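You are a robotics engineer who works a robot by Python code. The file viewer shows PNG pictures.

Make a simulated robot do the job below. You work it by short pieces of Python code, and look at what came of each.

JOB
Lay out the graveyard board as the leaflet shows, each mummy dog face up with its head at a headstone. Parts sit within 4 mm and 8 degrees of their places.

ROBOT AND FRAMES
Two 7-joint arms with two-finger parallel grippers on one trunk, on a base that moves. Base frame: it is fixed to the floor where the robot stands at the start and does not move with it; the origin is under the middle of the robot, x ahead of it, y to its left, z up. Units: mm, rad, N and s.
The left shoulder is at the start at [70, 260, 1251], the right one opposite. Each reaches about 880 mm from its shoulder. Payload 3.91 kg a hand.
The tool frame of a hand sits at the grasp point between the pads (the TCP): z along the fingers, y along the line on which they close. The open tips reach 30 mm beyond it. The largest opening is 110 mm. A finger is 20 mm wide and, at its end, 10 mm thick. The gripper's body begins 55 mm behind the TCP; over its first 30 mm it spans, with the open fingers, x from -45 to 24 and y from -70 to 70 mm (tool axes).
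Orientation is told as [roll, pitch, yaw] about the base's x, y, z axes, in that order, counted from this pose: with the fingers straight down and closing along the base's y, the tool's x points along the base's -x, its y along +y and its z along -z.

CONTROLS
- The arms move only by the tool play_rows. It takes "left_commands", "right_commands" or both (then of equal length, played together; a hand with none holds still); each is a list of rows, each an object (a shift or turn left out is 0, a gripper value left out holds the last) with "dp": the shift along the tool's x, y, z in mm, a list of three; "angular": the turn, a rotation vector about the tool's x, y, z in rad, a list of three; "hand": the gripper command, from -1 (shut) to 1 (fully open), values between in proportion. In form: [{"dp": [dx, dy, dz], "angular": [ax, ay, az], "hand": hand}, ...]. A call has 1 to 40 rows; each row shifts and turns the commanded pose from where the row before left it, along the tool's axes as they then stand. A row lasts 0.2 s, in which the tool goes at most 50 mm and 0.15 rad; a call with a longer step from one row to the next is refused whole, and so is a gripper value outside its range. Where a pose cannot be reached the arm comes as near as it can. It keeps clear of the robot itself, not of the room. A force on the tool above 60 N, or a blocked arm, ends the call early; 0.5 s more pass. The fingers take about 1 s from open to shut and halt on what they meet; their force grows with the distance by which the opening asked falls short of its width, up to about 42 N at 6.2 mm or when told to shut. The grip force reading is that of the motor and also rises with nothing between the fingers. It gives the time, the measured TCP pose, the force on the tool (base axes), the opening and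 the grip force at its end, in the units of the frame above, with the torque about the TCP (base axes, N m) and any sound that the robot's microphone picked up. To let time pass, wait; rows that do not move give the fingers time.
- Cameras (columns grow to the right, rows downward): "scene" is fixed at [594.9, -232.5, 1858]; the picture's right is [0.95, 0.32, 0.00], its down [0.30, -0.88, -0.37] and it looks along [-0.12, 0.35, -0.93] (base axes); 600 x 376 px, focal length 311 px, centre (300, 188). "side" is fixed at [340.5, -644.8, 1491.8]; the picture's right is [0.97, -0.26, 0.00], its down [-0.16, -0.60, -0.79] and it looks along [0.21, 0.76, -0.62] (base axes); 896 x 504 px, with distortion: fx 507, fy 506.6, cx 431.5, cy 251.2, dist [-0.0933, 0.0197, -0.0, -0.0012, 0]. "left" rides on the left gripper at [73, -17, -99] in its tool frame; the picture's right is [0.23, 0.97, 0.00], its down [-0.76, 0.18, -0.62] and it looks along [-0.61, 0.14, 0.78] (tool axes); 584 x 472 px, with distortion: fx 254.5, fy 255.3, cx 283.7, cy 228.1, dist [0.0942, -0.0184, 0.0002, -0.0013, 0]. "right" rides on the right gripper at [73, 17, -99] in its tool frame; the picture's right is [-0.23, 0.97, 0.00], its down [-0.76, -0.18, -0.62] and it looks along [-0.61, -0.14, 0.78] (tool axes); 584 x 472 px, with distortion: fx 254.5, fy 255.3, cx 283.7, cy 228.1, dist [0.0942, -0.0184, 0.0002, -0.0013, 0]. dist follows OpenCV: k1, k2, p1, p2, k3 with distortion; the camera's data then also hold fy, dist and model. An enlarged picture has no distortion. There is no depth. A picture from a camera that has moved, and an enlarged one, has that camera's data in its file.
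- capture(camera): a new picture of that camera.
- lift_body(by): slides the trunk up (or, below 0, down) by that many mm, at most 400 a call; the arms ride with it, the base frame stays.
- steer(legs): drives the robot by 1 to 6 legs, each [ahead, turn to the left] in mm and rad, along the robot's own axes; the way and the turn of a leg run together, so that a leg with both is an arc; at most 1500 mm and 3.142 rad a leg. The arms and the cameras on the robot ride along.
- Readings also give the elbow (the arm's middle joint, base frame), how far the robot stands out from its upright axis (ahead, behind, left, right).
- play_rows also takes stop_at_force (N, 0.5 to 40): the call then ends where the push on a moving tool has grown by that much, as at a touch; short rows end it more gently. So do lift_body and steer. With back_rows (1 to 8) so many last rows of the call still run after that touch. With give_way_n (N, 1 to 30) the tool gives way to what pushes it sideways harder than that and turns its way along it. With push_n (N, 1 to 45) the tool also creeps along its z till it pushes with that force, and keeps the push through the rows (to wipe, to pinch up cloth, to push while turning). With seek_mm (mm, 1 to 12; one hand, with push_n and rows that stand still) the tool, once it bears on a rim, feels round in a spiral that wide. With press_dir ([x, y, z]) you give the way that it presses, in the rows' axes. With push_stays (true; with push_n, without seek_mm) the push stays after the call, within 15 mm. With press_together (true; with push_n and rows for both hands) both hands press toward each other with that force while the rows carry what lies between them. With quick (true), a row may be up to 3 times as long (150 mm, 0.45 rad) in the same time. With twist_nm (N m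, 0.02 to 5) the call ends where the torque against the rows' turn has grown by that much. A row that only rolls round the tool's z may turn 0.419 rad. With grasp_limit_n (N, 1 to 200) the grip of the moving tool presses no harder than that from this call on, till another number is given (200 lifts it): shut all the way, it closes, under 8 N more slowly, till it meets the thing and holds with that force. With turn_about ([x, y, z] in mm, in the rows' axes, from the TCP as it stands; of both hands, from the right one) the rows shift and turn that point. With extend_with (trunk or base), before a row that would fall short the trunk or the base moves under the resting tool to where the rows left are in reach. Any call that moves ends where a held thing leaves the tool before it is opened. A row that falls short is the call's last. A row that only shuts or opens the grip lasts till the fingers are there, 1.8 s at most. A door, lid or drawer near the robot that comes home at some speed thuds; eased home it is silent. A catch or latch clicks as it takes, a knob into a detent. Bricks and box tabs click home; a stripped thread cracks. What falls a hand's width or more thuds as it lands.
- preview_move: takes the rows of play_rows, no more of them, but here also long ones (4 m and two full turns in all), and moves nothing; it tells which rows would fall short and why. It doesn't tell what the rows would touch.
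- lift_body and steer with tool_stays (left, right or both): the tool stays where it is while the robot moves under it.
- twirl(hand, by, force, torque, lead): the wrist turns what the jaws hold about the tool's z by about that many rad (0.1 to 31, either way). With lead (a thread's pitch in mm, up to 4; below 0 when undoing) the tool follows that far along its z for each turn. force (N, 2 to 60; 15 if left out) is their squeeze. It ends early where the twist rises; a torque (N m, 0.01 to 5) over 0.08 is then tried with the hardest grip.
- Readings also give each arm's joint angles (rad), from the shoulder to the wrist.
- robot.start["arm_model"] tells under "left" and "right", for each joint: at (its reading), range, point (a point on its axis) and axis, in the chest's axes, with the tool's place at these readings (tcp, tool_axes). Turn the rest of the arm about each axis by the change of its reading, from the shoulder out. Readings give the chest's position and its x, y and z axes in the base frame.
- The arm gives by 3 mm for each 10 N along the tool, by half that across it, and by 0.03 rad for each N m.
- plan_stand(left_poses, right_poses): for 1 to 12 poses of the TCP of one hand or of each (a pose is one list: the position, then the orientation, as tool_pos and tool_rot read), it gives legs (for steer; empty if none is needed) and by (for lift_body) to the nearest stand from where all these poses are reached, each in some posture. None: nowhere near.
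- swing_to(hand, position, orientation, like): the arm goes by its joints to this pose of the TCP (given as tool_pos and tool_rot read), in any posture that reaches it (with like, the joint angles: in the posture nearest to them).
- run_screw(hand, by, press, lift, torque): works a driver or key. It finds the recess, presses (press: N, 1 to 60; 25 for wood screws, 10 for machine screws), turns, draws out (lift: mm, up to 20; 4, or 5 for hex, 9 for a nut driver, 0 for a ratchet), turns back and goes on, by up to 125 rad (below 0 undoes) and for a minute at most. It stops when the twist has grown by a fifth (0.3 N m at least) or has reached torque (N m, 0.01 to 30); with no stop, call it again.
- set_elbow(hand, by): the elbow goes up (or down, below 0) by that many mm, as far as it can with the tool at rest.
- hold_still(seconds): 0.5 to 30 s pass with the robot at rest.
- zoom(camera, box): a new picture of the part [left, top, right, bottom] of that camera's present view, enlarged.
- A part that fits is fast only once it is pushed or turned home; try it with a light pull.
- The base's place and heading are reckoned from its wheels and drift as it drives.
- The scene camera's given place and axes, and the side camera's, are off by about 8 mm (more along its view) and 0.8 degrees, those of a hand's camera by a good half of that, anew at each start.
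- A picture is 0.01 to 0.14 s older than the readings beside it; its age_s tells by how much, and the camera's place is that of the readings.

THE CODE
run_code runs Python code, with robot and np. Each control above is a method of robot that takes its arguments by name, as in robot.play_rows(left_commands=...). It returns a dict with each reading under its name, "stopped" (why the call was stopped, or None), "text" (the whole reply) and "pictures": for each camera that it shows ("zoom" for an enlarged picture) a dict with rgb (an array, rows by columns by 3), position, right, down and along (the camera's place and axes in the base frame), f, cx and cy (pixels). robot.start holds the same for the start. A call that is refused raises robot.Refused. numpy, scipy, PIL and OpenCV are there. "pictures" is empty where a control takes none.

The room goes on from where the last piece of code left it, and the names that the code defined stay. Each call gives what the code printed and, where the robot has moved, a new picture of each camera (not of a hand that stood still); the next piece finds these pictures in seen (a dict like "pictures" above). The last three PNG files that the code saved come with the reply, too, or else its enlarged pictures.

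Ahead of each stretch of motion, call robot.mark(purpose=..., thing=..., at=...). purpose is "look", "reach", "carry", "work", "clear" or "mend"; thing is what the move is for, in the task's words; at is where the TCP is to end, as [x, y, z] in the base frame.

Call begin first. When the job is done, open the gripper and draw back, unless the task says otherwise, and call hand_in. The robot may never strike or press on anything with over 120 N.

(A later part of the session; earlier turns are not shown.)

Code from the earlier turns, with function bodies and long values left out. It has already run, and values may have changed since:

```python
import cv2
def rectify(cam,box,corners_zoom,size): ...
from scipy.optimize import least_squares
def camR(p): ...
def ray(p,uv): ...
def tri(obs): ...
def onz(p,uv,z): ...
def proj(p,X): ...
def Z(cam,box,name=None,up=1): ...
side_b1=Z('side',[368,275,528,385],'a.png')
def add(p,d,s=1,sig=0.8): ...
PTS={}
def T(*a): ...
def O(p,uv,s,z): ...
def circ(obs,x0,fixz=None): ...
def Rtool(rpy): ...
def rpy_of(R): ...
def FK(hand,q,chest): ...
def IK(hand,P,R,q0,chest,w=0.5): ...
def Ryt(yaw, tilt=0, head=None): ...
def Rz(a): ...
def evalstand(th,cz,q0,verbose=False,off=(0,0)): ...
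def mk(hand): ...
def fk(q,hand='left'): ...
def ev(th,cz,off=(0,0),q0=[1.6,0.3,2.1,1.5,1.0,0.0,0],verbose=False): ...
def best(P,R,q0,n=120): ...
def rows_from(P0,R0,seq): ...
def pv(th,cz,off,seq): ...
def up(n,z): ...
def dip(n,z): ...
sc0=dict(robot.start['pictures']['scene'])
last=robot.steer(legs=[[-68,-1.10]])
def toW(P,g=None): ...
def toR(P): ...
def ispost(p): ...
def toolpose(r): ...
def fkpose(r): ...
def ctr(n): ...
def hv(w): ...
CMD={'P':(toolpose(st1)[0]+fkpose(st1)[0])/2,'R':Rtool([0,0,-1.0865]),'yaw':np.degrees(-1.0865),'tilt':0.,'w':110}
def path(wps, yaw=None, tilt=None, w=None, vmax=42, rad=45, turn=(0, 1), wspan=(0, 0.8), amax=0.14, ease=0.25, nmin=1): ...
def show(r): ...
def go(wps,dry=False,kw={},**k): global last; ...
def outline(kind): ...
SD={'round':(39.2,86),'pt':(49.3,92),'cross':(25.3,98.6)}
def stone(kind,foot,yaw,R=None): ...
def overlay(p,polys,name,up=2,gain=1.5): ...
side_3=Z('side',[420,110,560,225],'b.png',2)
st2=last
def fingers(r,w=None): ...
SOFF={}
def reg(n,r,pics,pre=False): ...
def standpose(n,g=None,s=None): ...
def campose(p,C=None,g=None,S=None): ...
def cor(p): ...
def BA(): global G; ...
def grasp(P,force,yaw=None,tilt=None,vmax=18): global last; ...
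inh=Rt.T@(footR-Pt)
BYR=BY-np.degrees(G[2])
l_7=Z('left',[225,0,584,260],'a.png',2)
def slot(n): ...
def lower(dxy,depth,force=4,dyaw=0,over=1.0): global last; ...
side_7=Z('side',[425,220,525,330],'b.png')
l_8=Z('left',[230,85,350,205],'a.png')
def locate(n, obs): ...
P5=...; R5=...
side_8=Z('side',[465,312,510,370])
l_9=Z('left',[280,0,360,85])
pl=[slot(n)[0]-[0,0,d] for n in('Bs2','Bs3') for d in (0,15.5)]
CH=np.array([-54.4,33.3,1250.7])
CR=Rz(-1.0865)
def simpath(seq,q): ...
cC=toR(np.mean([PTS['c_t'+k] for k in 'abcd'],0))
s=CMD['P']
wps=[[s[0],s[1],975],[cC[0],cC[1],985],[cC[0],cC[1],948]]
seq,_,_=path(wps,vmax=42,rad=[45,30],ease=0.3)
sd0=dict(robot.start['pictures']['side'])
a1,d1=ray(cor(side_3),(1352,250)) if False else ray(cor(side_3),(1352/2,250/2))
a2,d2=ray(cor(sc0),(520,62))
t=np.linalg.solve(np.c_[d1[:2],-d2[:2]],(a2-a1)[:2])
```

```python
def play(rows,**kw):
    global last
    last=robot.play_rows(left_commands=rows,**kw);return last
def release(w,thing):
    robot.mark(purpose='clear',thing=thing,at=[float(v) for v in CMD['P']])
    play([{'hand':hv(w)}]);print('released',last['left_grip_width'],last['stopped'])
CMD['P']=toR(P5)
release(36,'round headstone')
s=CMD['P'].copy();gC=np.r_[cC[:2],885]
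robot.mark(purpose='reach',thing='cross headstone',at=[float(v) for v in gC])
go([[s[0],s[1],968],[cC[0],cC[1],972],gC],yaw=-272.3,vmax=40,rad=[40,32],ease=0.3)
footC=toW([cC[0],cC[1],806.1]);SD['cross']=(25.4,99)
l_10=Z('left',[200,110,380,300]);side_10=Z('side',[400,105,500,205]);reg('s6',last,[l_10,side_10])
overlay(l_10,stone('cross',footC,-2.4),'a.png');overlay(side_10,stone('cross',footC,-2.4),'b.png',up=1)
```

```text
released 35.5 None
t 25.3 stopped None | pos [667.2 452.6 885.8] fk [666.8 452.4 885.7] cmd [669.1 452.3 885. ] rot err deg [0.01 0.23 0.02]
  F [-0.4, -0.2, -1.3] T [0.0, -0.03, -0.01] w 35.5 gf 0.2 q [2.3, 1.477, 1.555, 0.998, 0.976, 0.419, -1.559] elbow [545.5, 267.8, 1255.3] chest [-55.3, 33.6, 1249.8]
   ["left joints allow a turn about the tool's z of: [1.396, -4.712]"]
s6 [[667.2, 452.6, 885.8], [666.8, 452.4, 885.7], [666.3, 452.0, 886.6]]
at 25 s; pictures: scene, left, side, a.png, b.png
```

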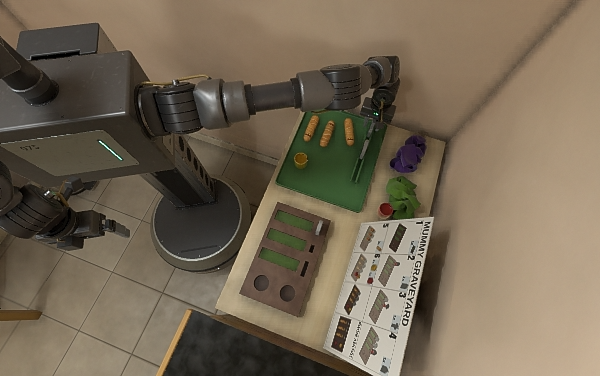

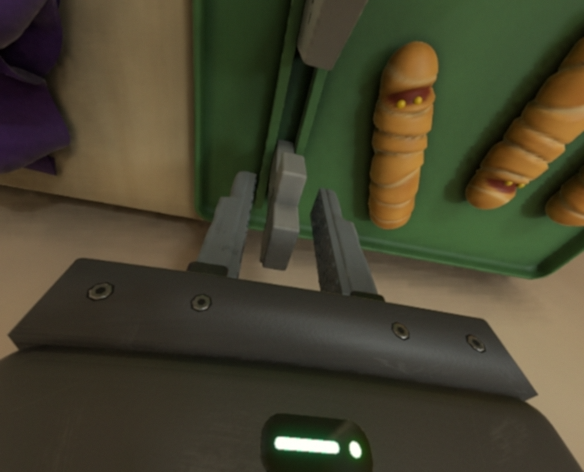

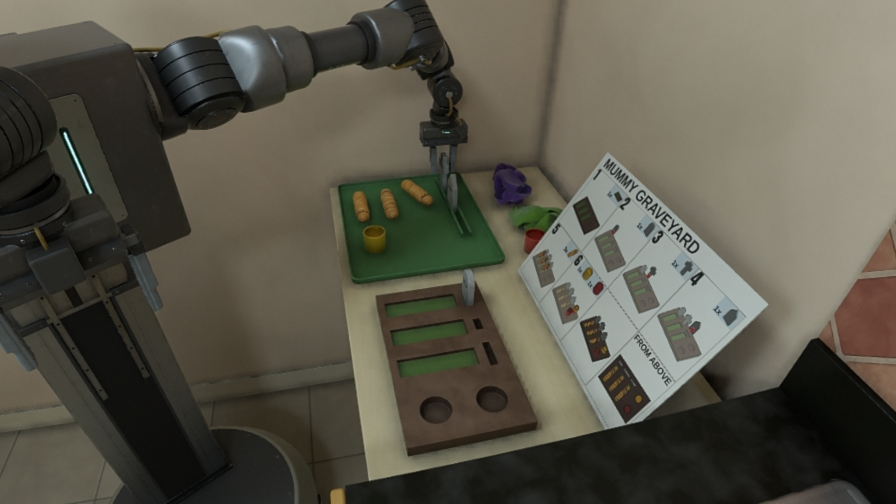

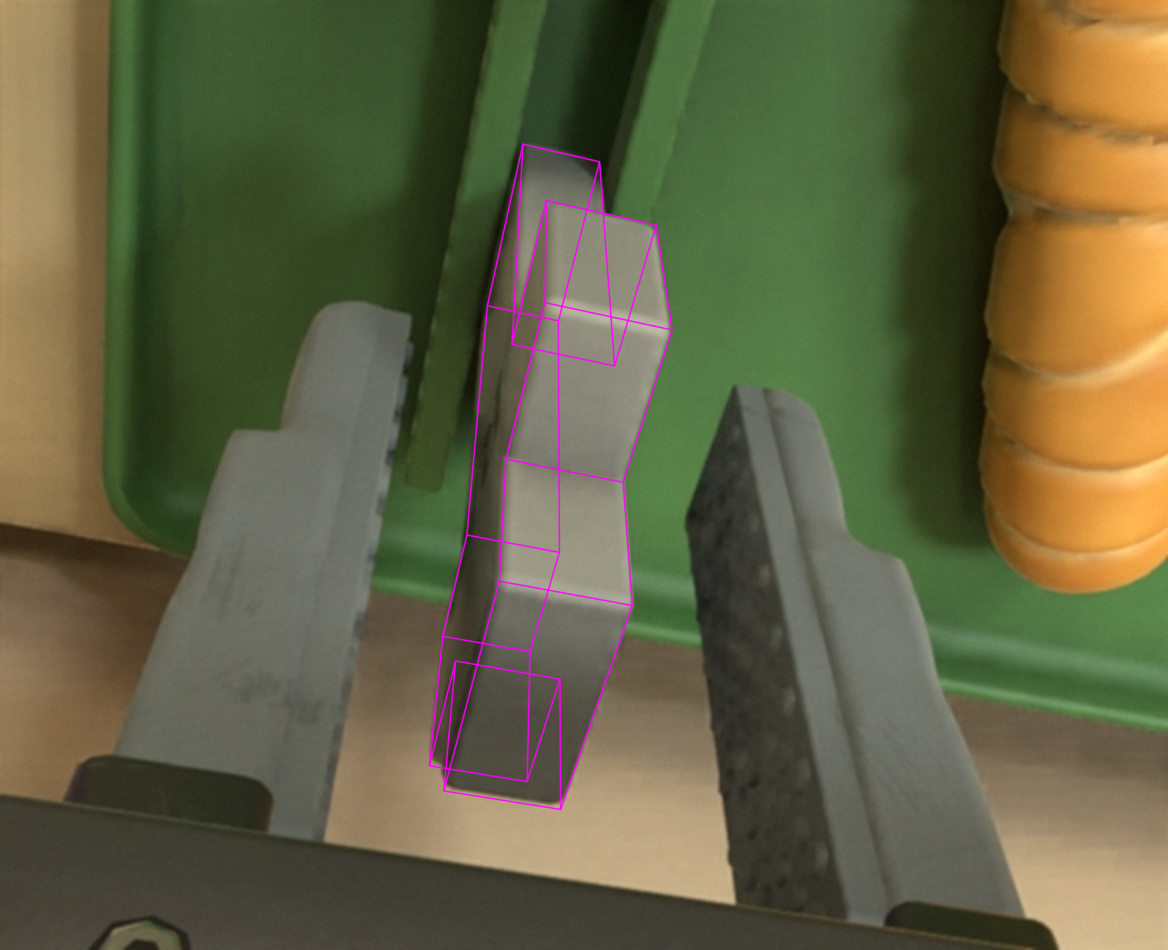

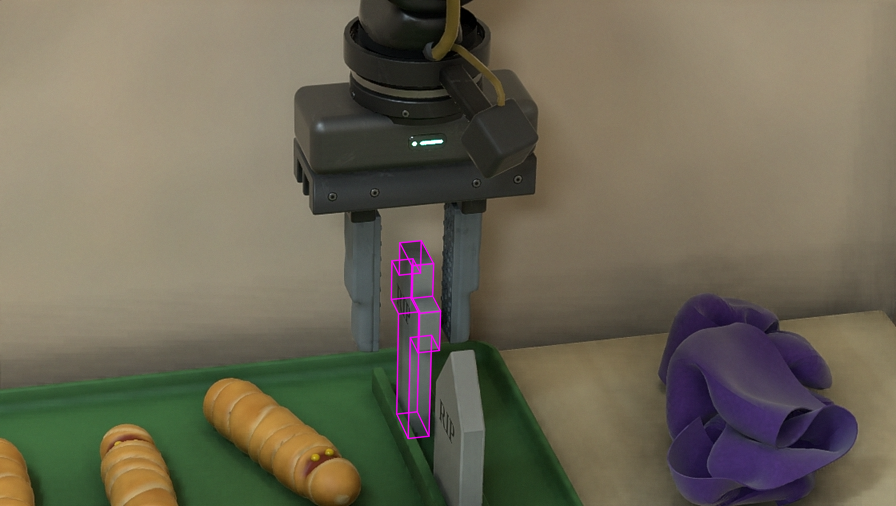

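```python
CMD['P']=toR(standpose('s6')[0])
grasp(np.r_[cC[:2],885],20)
assert 9<last['left_grip_width']<14
l_11=Z('left',[200,110,380,300]);reg('s7',last,[l_11]);Pt,Rt=standpose('s7');inh=Rt.T@(footC-Pt);print(inh)
s=toR(ctr('Bs2'))
robot.mark(purpose='carry',thing='cross headstone',at=[float(s[0]),float(s[1]),888.])
go([[cC[0],cC[1],998],[s[0]-1.5,s[1],992],[s[0]-1.5,s[1],911]],yaw=-270+BYR,vmax=38,rad=[40,22],ease=0.3)
l_12=Z('left',[230,85,350,205],'a.png',2);side_12=Z('side',[430,230,530,340],'b.png',2);l_13=Z('left',[225,0,584,260],'c.png',2)
reg('s8',last,[l_12,l_13,side_12])
```

```text
t 29.1 stopped None | pos [669.8 451.7 884.5] fk [669.7 452.5 884.2] cmd [669.1 452.3 885. ] rot err deg [-0.1   0.29 -0.1 ]
  F [0.3, -0.1, -0.3] T [0.01, -0.02, -0.03] w 12.0 gf 17.4 q [2.304, 1.485, 1.559, 0.977, 0.974, 0.431, -1.548] elbow [543.8, 267.5, 1250.8] chest [-55.0, 33.6, 1249.8]
   ['left_mean force: [0.05, -0.13, 0.09]', 'right_mean force: [0.12, 0.0, 0.07]', "left joints allow a turn about the tool's z of: [1.396, -4.712]"]
s7 [[669.8, 451.7, 884.5], [669.7, 452.5, 884.2], [670.3, 451.8, 885.1]]
[-0.451  0.507 78.507]
t 34.6 stopped None | pos [588.4 -49.8 912.2] fk [588.1 -51.4 912.1] cmd [588.  -49.5 911. ] rot err deg [0.   0.11 0.  ]
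  F [0.6, -0.1, -0.2] T [0.0, 0.03, -0.01] w 12.0 gf 17.5 q [1.782, 0.162, 2.112, 1.946, 0.962, -0.003, -1.002] elbow [455.4, -188.5, 1312.6] chest [-55.3, 32.0, 1250.6]
   ["left joints allow a turn about the tool's z of: [2.094, -4.189]"]
s8 [[588.4, -49.8, 912.2], [588.1, -51.4, 912.1], [588.8, -50.5, 912.8]]
at 35 s; pictures: scene, left, side, a.png, b.png, c.png
```

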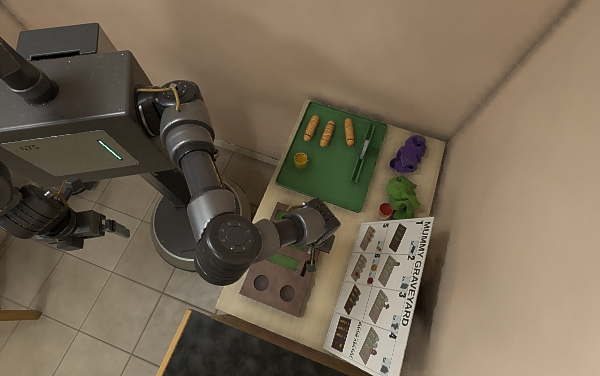

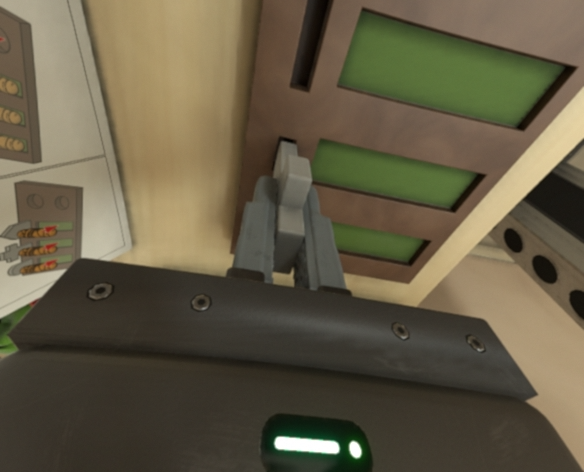

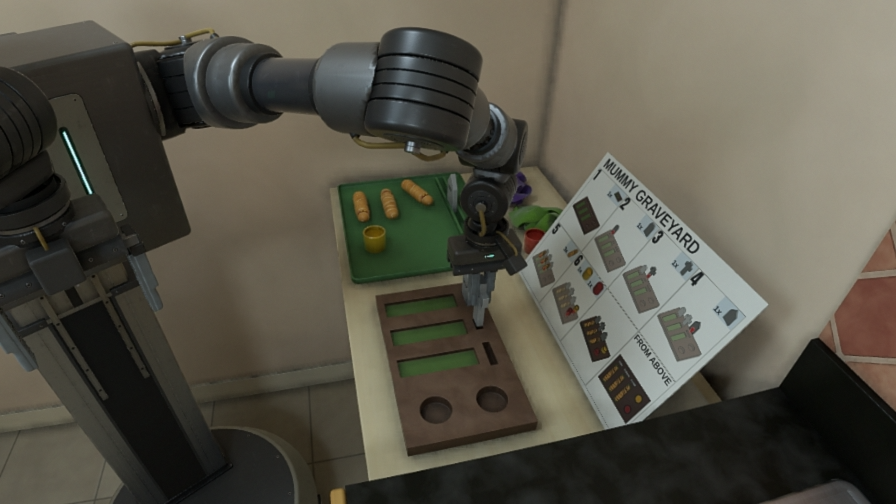

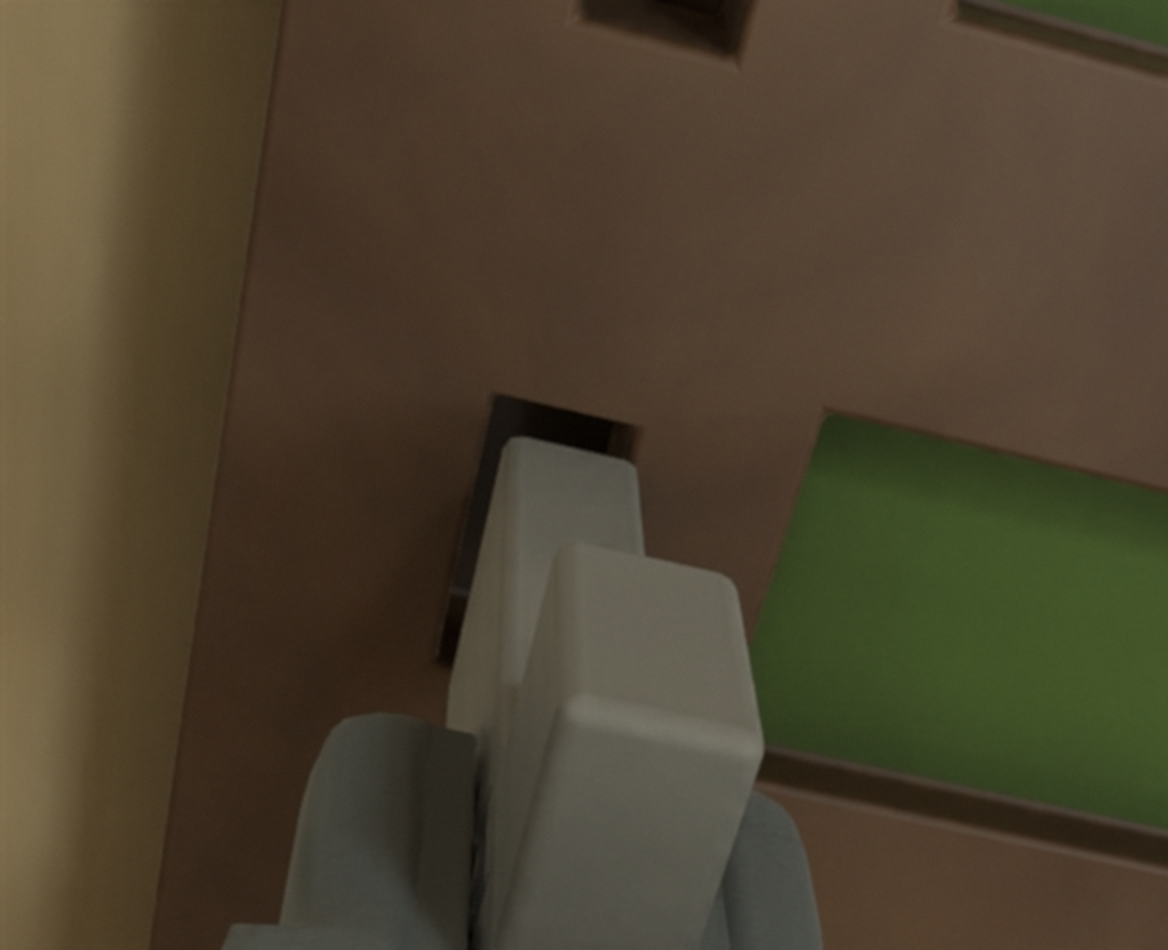

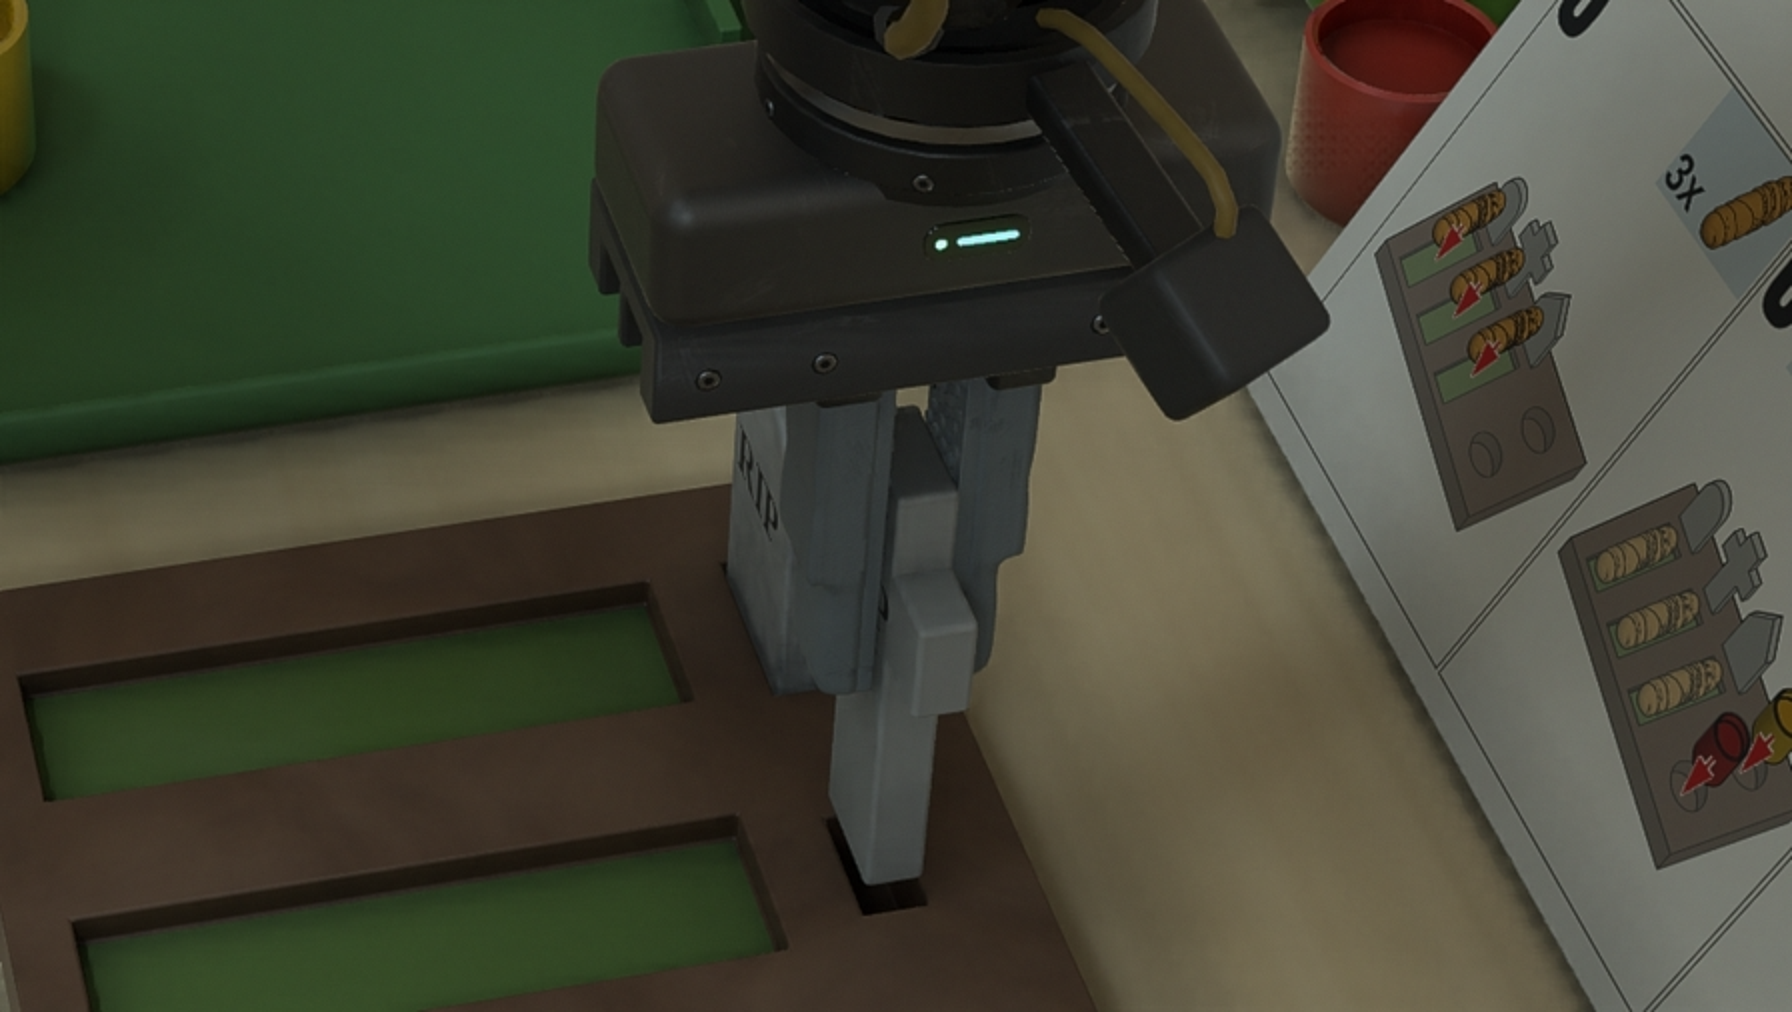

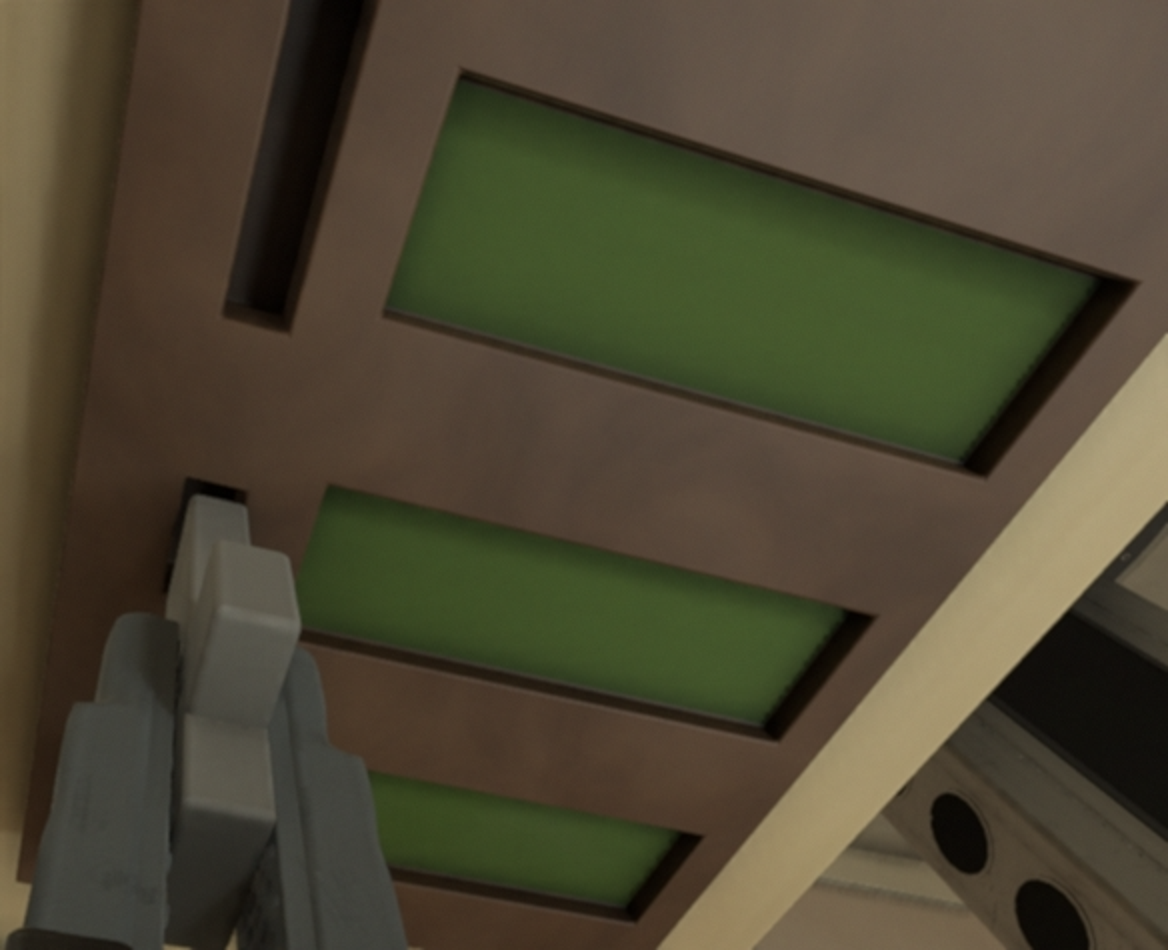

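```python
Pt,Rt=locate('s8',[(l_13,{'Bs3a':(290,333),'Bs3b':(222,316),'Bg3c':(461,67),'Bg3b':(382,317),'Bg3a':(988,478),'Bg3d':(1141,281),'Bg2c':(328,484),'Bg2d':(878,615),'Bg2a':(780,743),'Bg1d':(705,835),'Bg1a':(637,921),'Bb':(16,880),'Bs2c':(186,477),'Bs2d':(248,490)},2),(side_12,{'h1':(708,379),'h2':(825,362)},2)])
print('foot by grasp',Pt+Rt@inh,'slot',ctr('Bs2'));zf=(Pt+Rt@inh)[2]
for z in (zf-1,zf,zf+1):
    print(z,'side d,c,a',O(side_12,(866,886),2,z),O(side_12,(924,877),2,z),O(side_12,(829,795),2,z),'left d,c',O(l_12,(636,462),2,z),O(l_12,(508,433),2,z))
print(np.round(slot('Bs2')[0],1))
print('slot in these pics',[O(side_12,u,2,825) for u in((862,915),(928,905),(824,819))],[O(l_12,u,2,825) for u in((641,427),(494,393))])
print(T((side_12,(866,886),2),(l_12,(636,462),2)),T((side_12,(924,877),2),(l_12,(508,433),2)))
```

```text
off [ 0.404  0.34  -0.683] res 1.9097091452509574
foot by grasp [588.972 -50.713 833.176] slot [590.114 -50.514 824.986]
832.1764365873038 side d,c,a [583.4 -62.8 832.2] [595.  -63.4 832.2] [584.4 -37.6 832.2] left d,c [583.4 -63.2 832.2] [594.9 -63.7 832.2]
833.1764365873038 side d,c,a [583.  -63.7 833.2] [594.7 -64.3 833.2] [584.  -38.5 833.2] left d,c [583.5 -63.6 833.2] [595.  -64.  833.2]
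834.1764365873038 side d,c,a [582.6 -64.6 834.2] [594.3 -65.2 834.2] [583.7 -39.4 834.2] left d,c [583.6 -64.  834.2] [595.  -64.4 834.2]
[[584.2 -36.8 825. ]
 [597.2 -37.2 825. ]
 [596.1 -64.3 825. ]
 [582.9 -63.8 825. ]
 [584.2 -36.8 825. ]]
slot in these pics [array([582.8, -63.5, 825. ]), array([596.1, -64.3, 825. ]), array([584., -37., 825.])] [array([582.8, -63.9, 825. ]), array([596.4, -64.4, 825. ])]
(array([583.3, -63.3, 832.5]), [0.1, 0.1]) (array([594.9, -63.8, 832.6]), [0.0, 0.0])
at 35 s; pictures: none, as the robot has not moved
```

```python
CMD['P']=toR(Pt)
lower([0.55,0.45],23.7,over=1.0)
side_13=Z('side',[430,230,530,340],'b.png');l_14=Z('left',[230,85,350,205],'a.png');reg('s9',last,[side_13,l_14]);P5,R5=standpose('s9');print(P5+R5@inh)
```

```text
t 36.8 stopped None | pos [590.9 -48.4 888.2] fk [589.6 -50.4 888.5] cmd [589.4 -49.8 887. ] rot err deg [-0.   -0.11  0.  ]
  F [0.1, -0.8, 1.3] T [0.0, 0.08, 0.02] w 12.0 gf 17.2 q [1.728, 0.178, 2.145, 1.906, 0.953, -0.04, -0.977] elbow [459.9, -186.3, 1292.6] chest [-55.5, 32.1, 1250.6]
   ["left joints allow a turn about the tool's z of: [2.094, -4.014]"]
s9 [[590.9, -48.4, 888.2], [589.6, -50.4, 888.5], [589.2, -50.5, 888.4]]
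[590.109 -50.35  809.874]
at 37 s; pictures: scene, left, side, b.png, a.png
```

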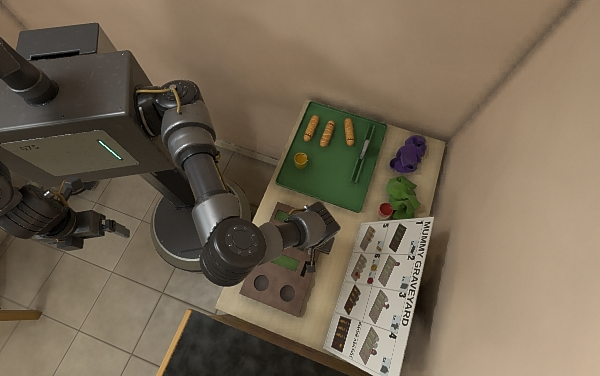

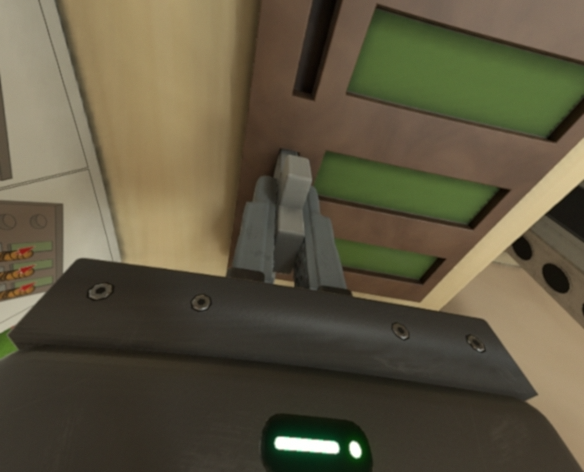

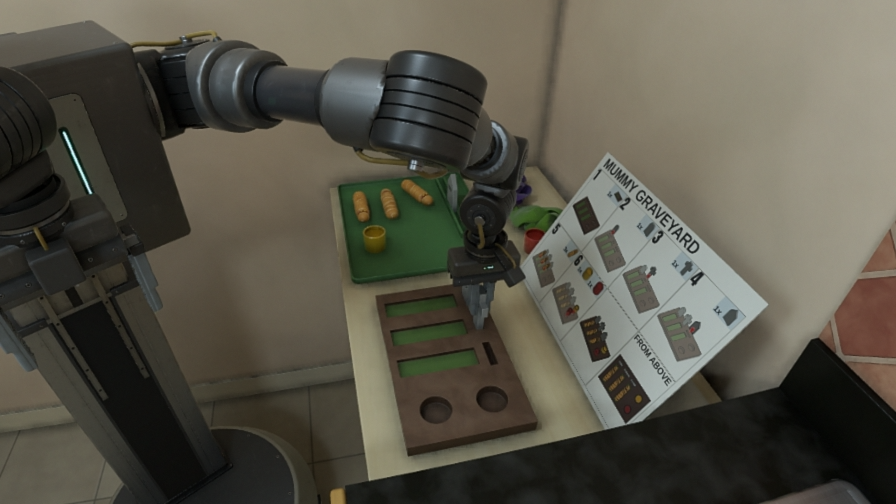

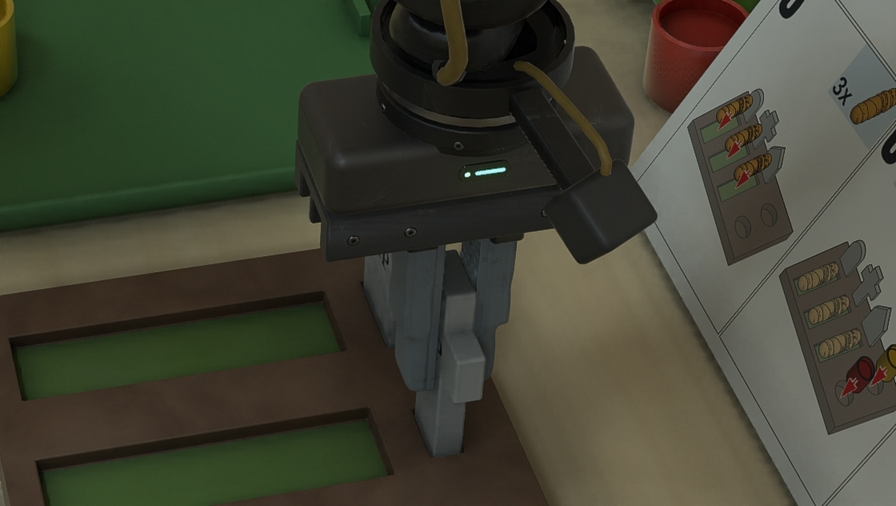

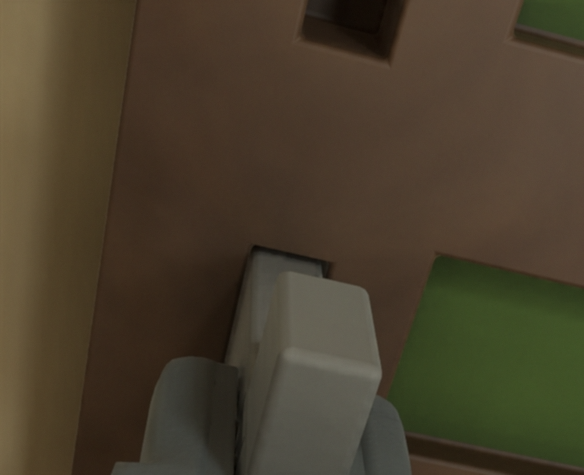

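```python
release(36,'cross headstone')
cP=toR((PTS['p_t1']+PTS['p_t2'])/2);print(cP,toR(PTS['p_sa']),toR(PTS['p_sd']))
s=CMD['P'].copy();gP=np.r_[cP[0]+1.3,cP[1],882]
robot.mark(purpose='reach',thing='pointed headstone',at=[float(v) for v in gP])
go([[s[0],s[1],978],[gP[0],gP[1],966],gP],yaw=-272.3,vmax=40,rad=[36,32],ease=0.3)
footP=toW([cP[0],cP[1],806.1]);SD['pt']=(49.8,92.6)
l_15=Z('left',[200,100,380,290]);side_15=Z('side',[405,120,505,220]);reg('s10',last,[l_15,side_15])
overlay(l_15,stone('pt',footP,-2.4),'a.png');overlay(side_15,stone('pt',footP,-2.4),'b.png',up=1)
```

```text
released 35.5 None
[665.954 363.396 898.594] [661.514 388.111 869.253] [659.66  338.131 869.183]
t 42.2 stopped None | pos [665.9 364.  881.7] fk [666.3 362.  880.9] cmd [667.3 363.4 882. ] rot err deg [-0.11  0.    0.02]
  F [-0.3, -0.4, 0.4] T [0.03, 0.0, 0.01] w 35.5 gf 0.1 q [1.929, 1.239, 1.92, 1.332, 0.92, 0.262, -1.592] elbow [577.2, 179.2, 1274.4] chest [-55.2, 32.2, 1250.4]
   ["left joints allow a turn about the tool's z of: [1.571, -4.887]"]
s10 [[665.9, 364.0, 881.7], [666.3, 362.0, 880.9], [665.1, 362.2, 881.5]]
at 42 s; pictures: scene, left, side, a.png, b.png
```

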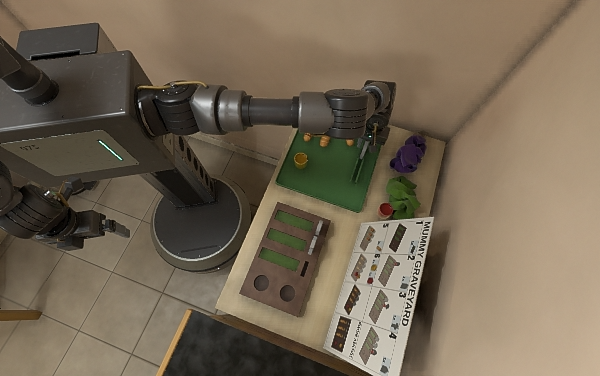

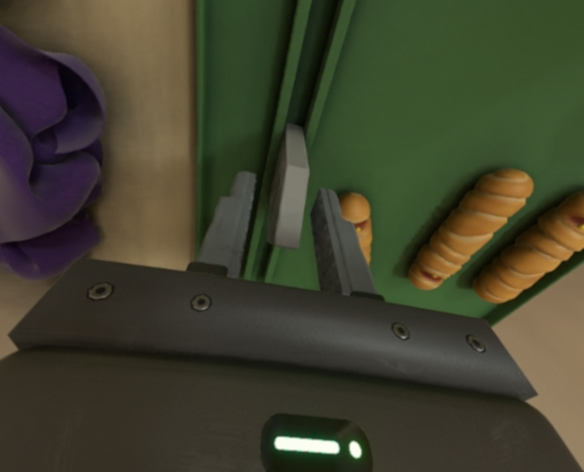

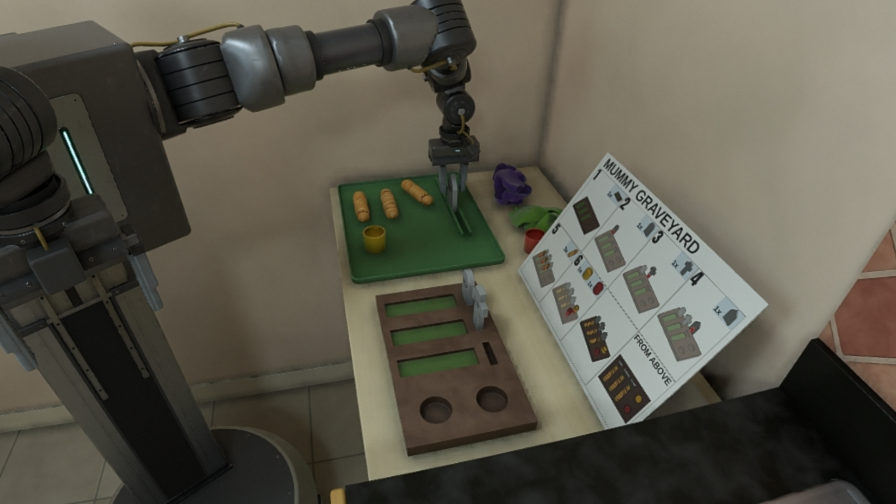

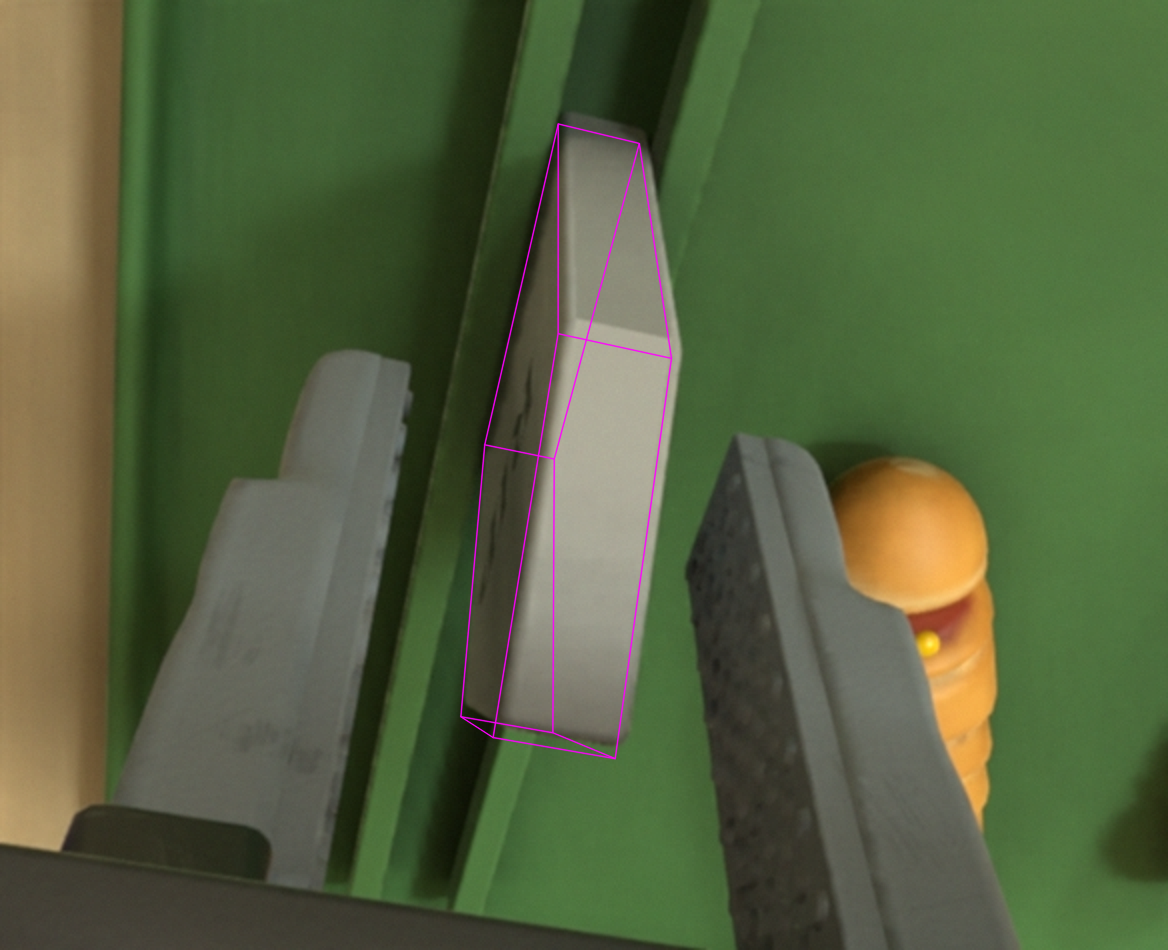

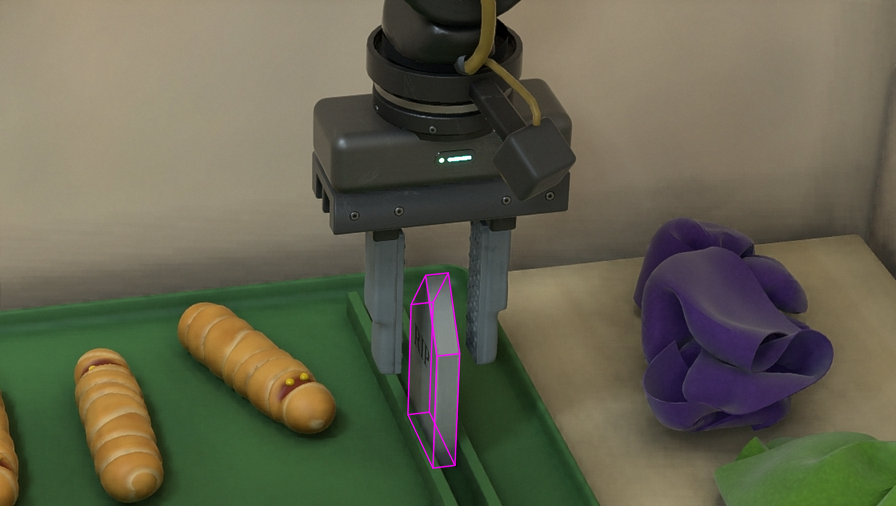

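```python
play([{'hand':-1}],grasp_limit_n=20);show(last)
assert 9<last['left_grip_width']<14
Pt,Rt=standpose('s10');inh=Rt.T@(footP-Pt-[0.5,1.0,0]);print(inh)
s=toR(ctr('Bs3'))
robot.mark(purpose='carry',thing='pointed headstone',at=[float(s[0]),float(s[1]),885.])
go([[gP[0],gP[1],985],[s[0],s[1]+1,1004],[s[0],s[1]+1,907]],yaw=-270+BYR,vmax=38,rad=[60,22],ease=0.3)
l_16=Z('left',[230,85,350,205],'a.png',2);side_16=Z('side',[440,262,540,372],'b.png',2);l_17=Z('left',[225,0,584,260],'c.png',2)
reg('s11',last,[l_16,l_17,side_16])
```

```text
t 44.9 stopped None | pos [666.2 364.5 882.2] fk [665.9 363.6 881.7] cmd [667.3 363.4 882. ] rot err deg [ 0.06  0.11 -0.04]
  F [0.0, -0.1, 1.9] T [-0.03, -0.01, 0.01] w 11.6 gf 17.3 q [1.927, 1.243, 1.922, 1.325, 0.92, 0.269, -1.59] elbow [575.2, 184.4, 1273.1] chest [-55.5, 32.4, 1251.1]
   ['left_mean force: [-0.08, -0.22, 0.51]', 'right_mean force: [-0.23, -0.01, 0.18]', "left joints allow a turn about the tool's z of: [1.571, -4.887]"]
[ 0.223  0.327 75.259]
t 50.4 stopped None | pos [ 587.3 -118.7  906.7] fk [ 588.  -118.7  905.3] cmd [ 586.8 -118.7  907. ] rot err deg [-0.05  0.12  0.06]
  F [-0.5, -0.9, -1.2] T [-0.01, 0.01, 0.02] w 11.6 gf 17.5 q [1.745, 0.038, 2.124, 1.822, 0.99, 0.038, -0.775] elbow [418.9, -220.3, 1302.5] chest [-54.2, 33.2, 1249.9]
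   ["left joints allow a turn about the tool's z of: [2.269, -3.84]"]
s11 [[587.3, -118.7, 906.7], [588.0, -118.7, 905.3], [586.9, -119.1, 906.1]]
at 50 s; pictures: scene, left, side, a.png, b.png, c.png
```

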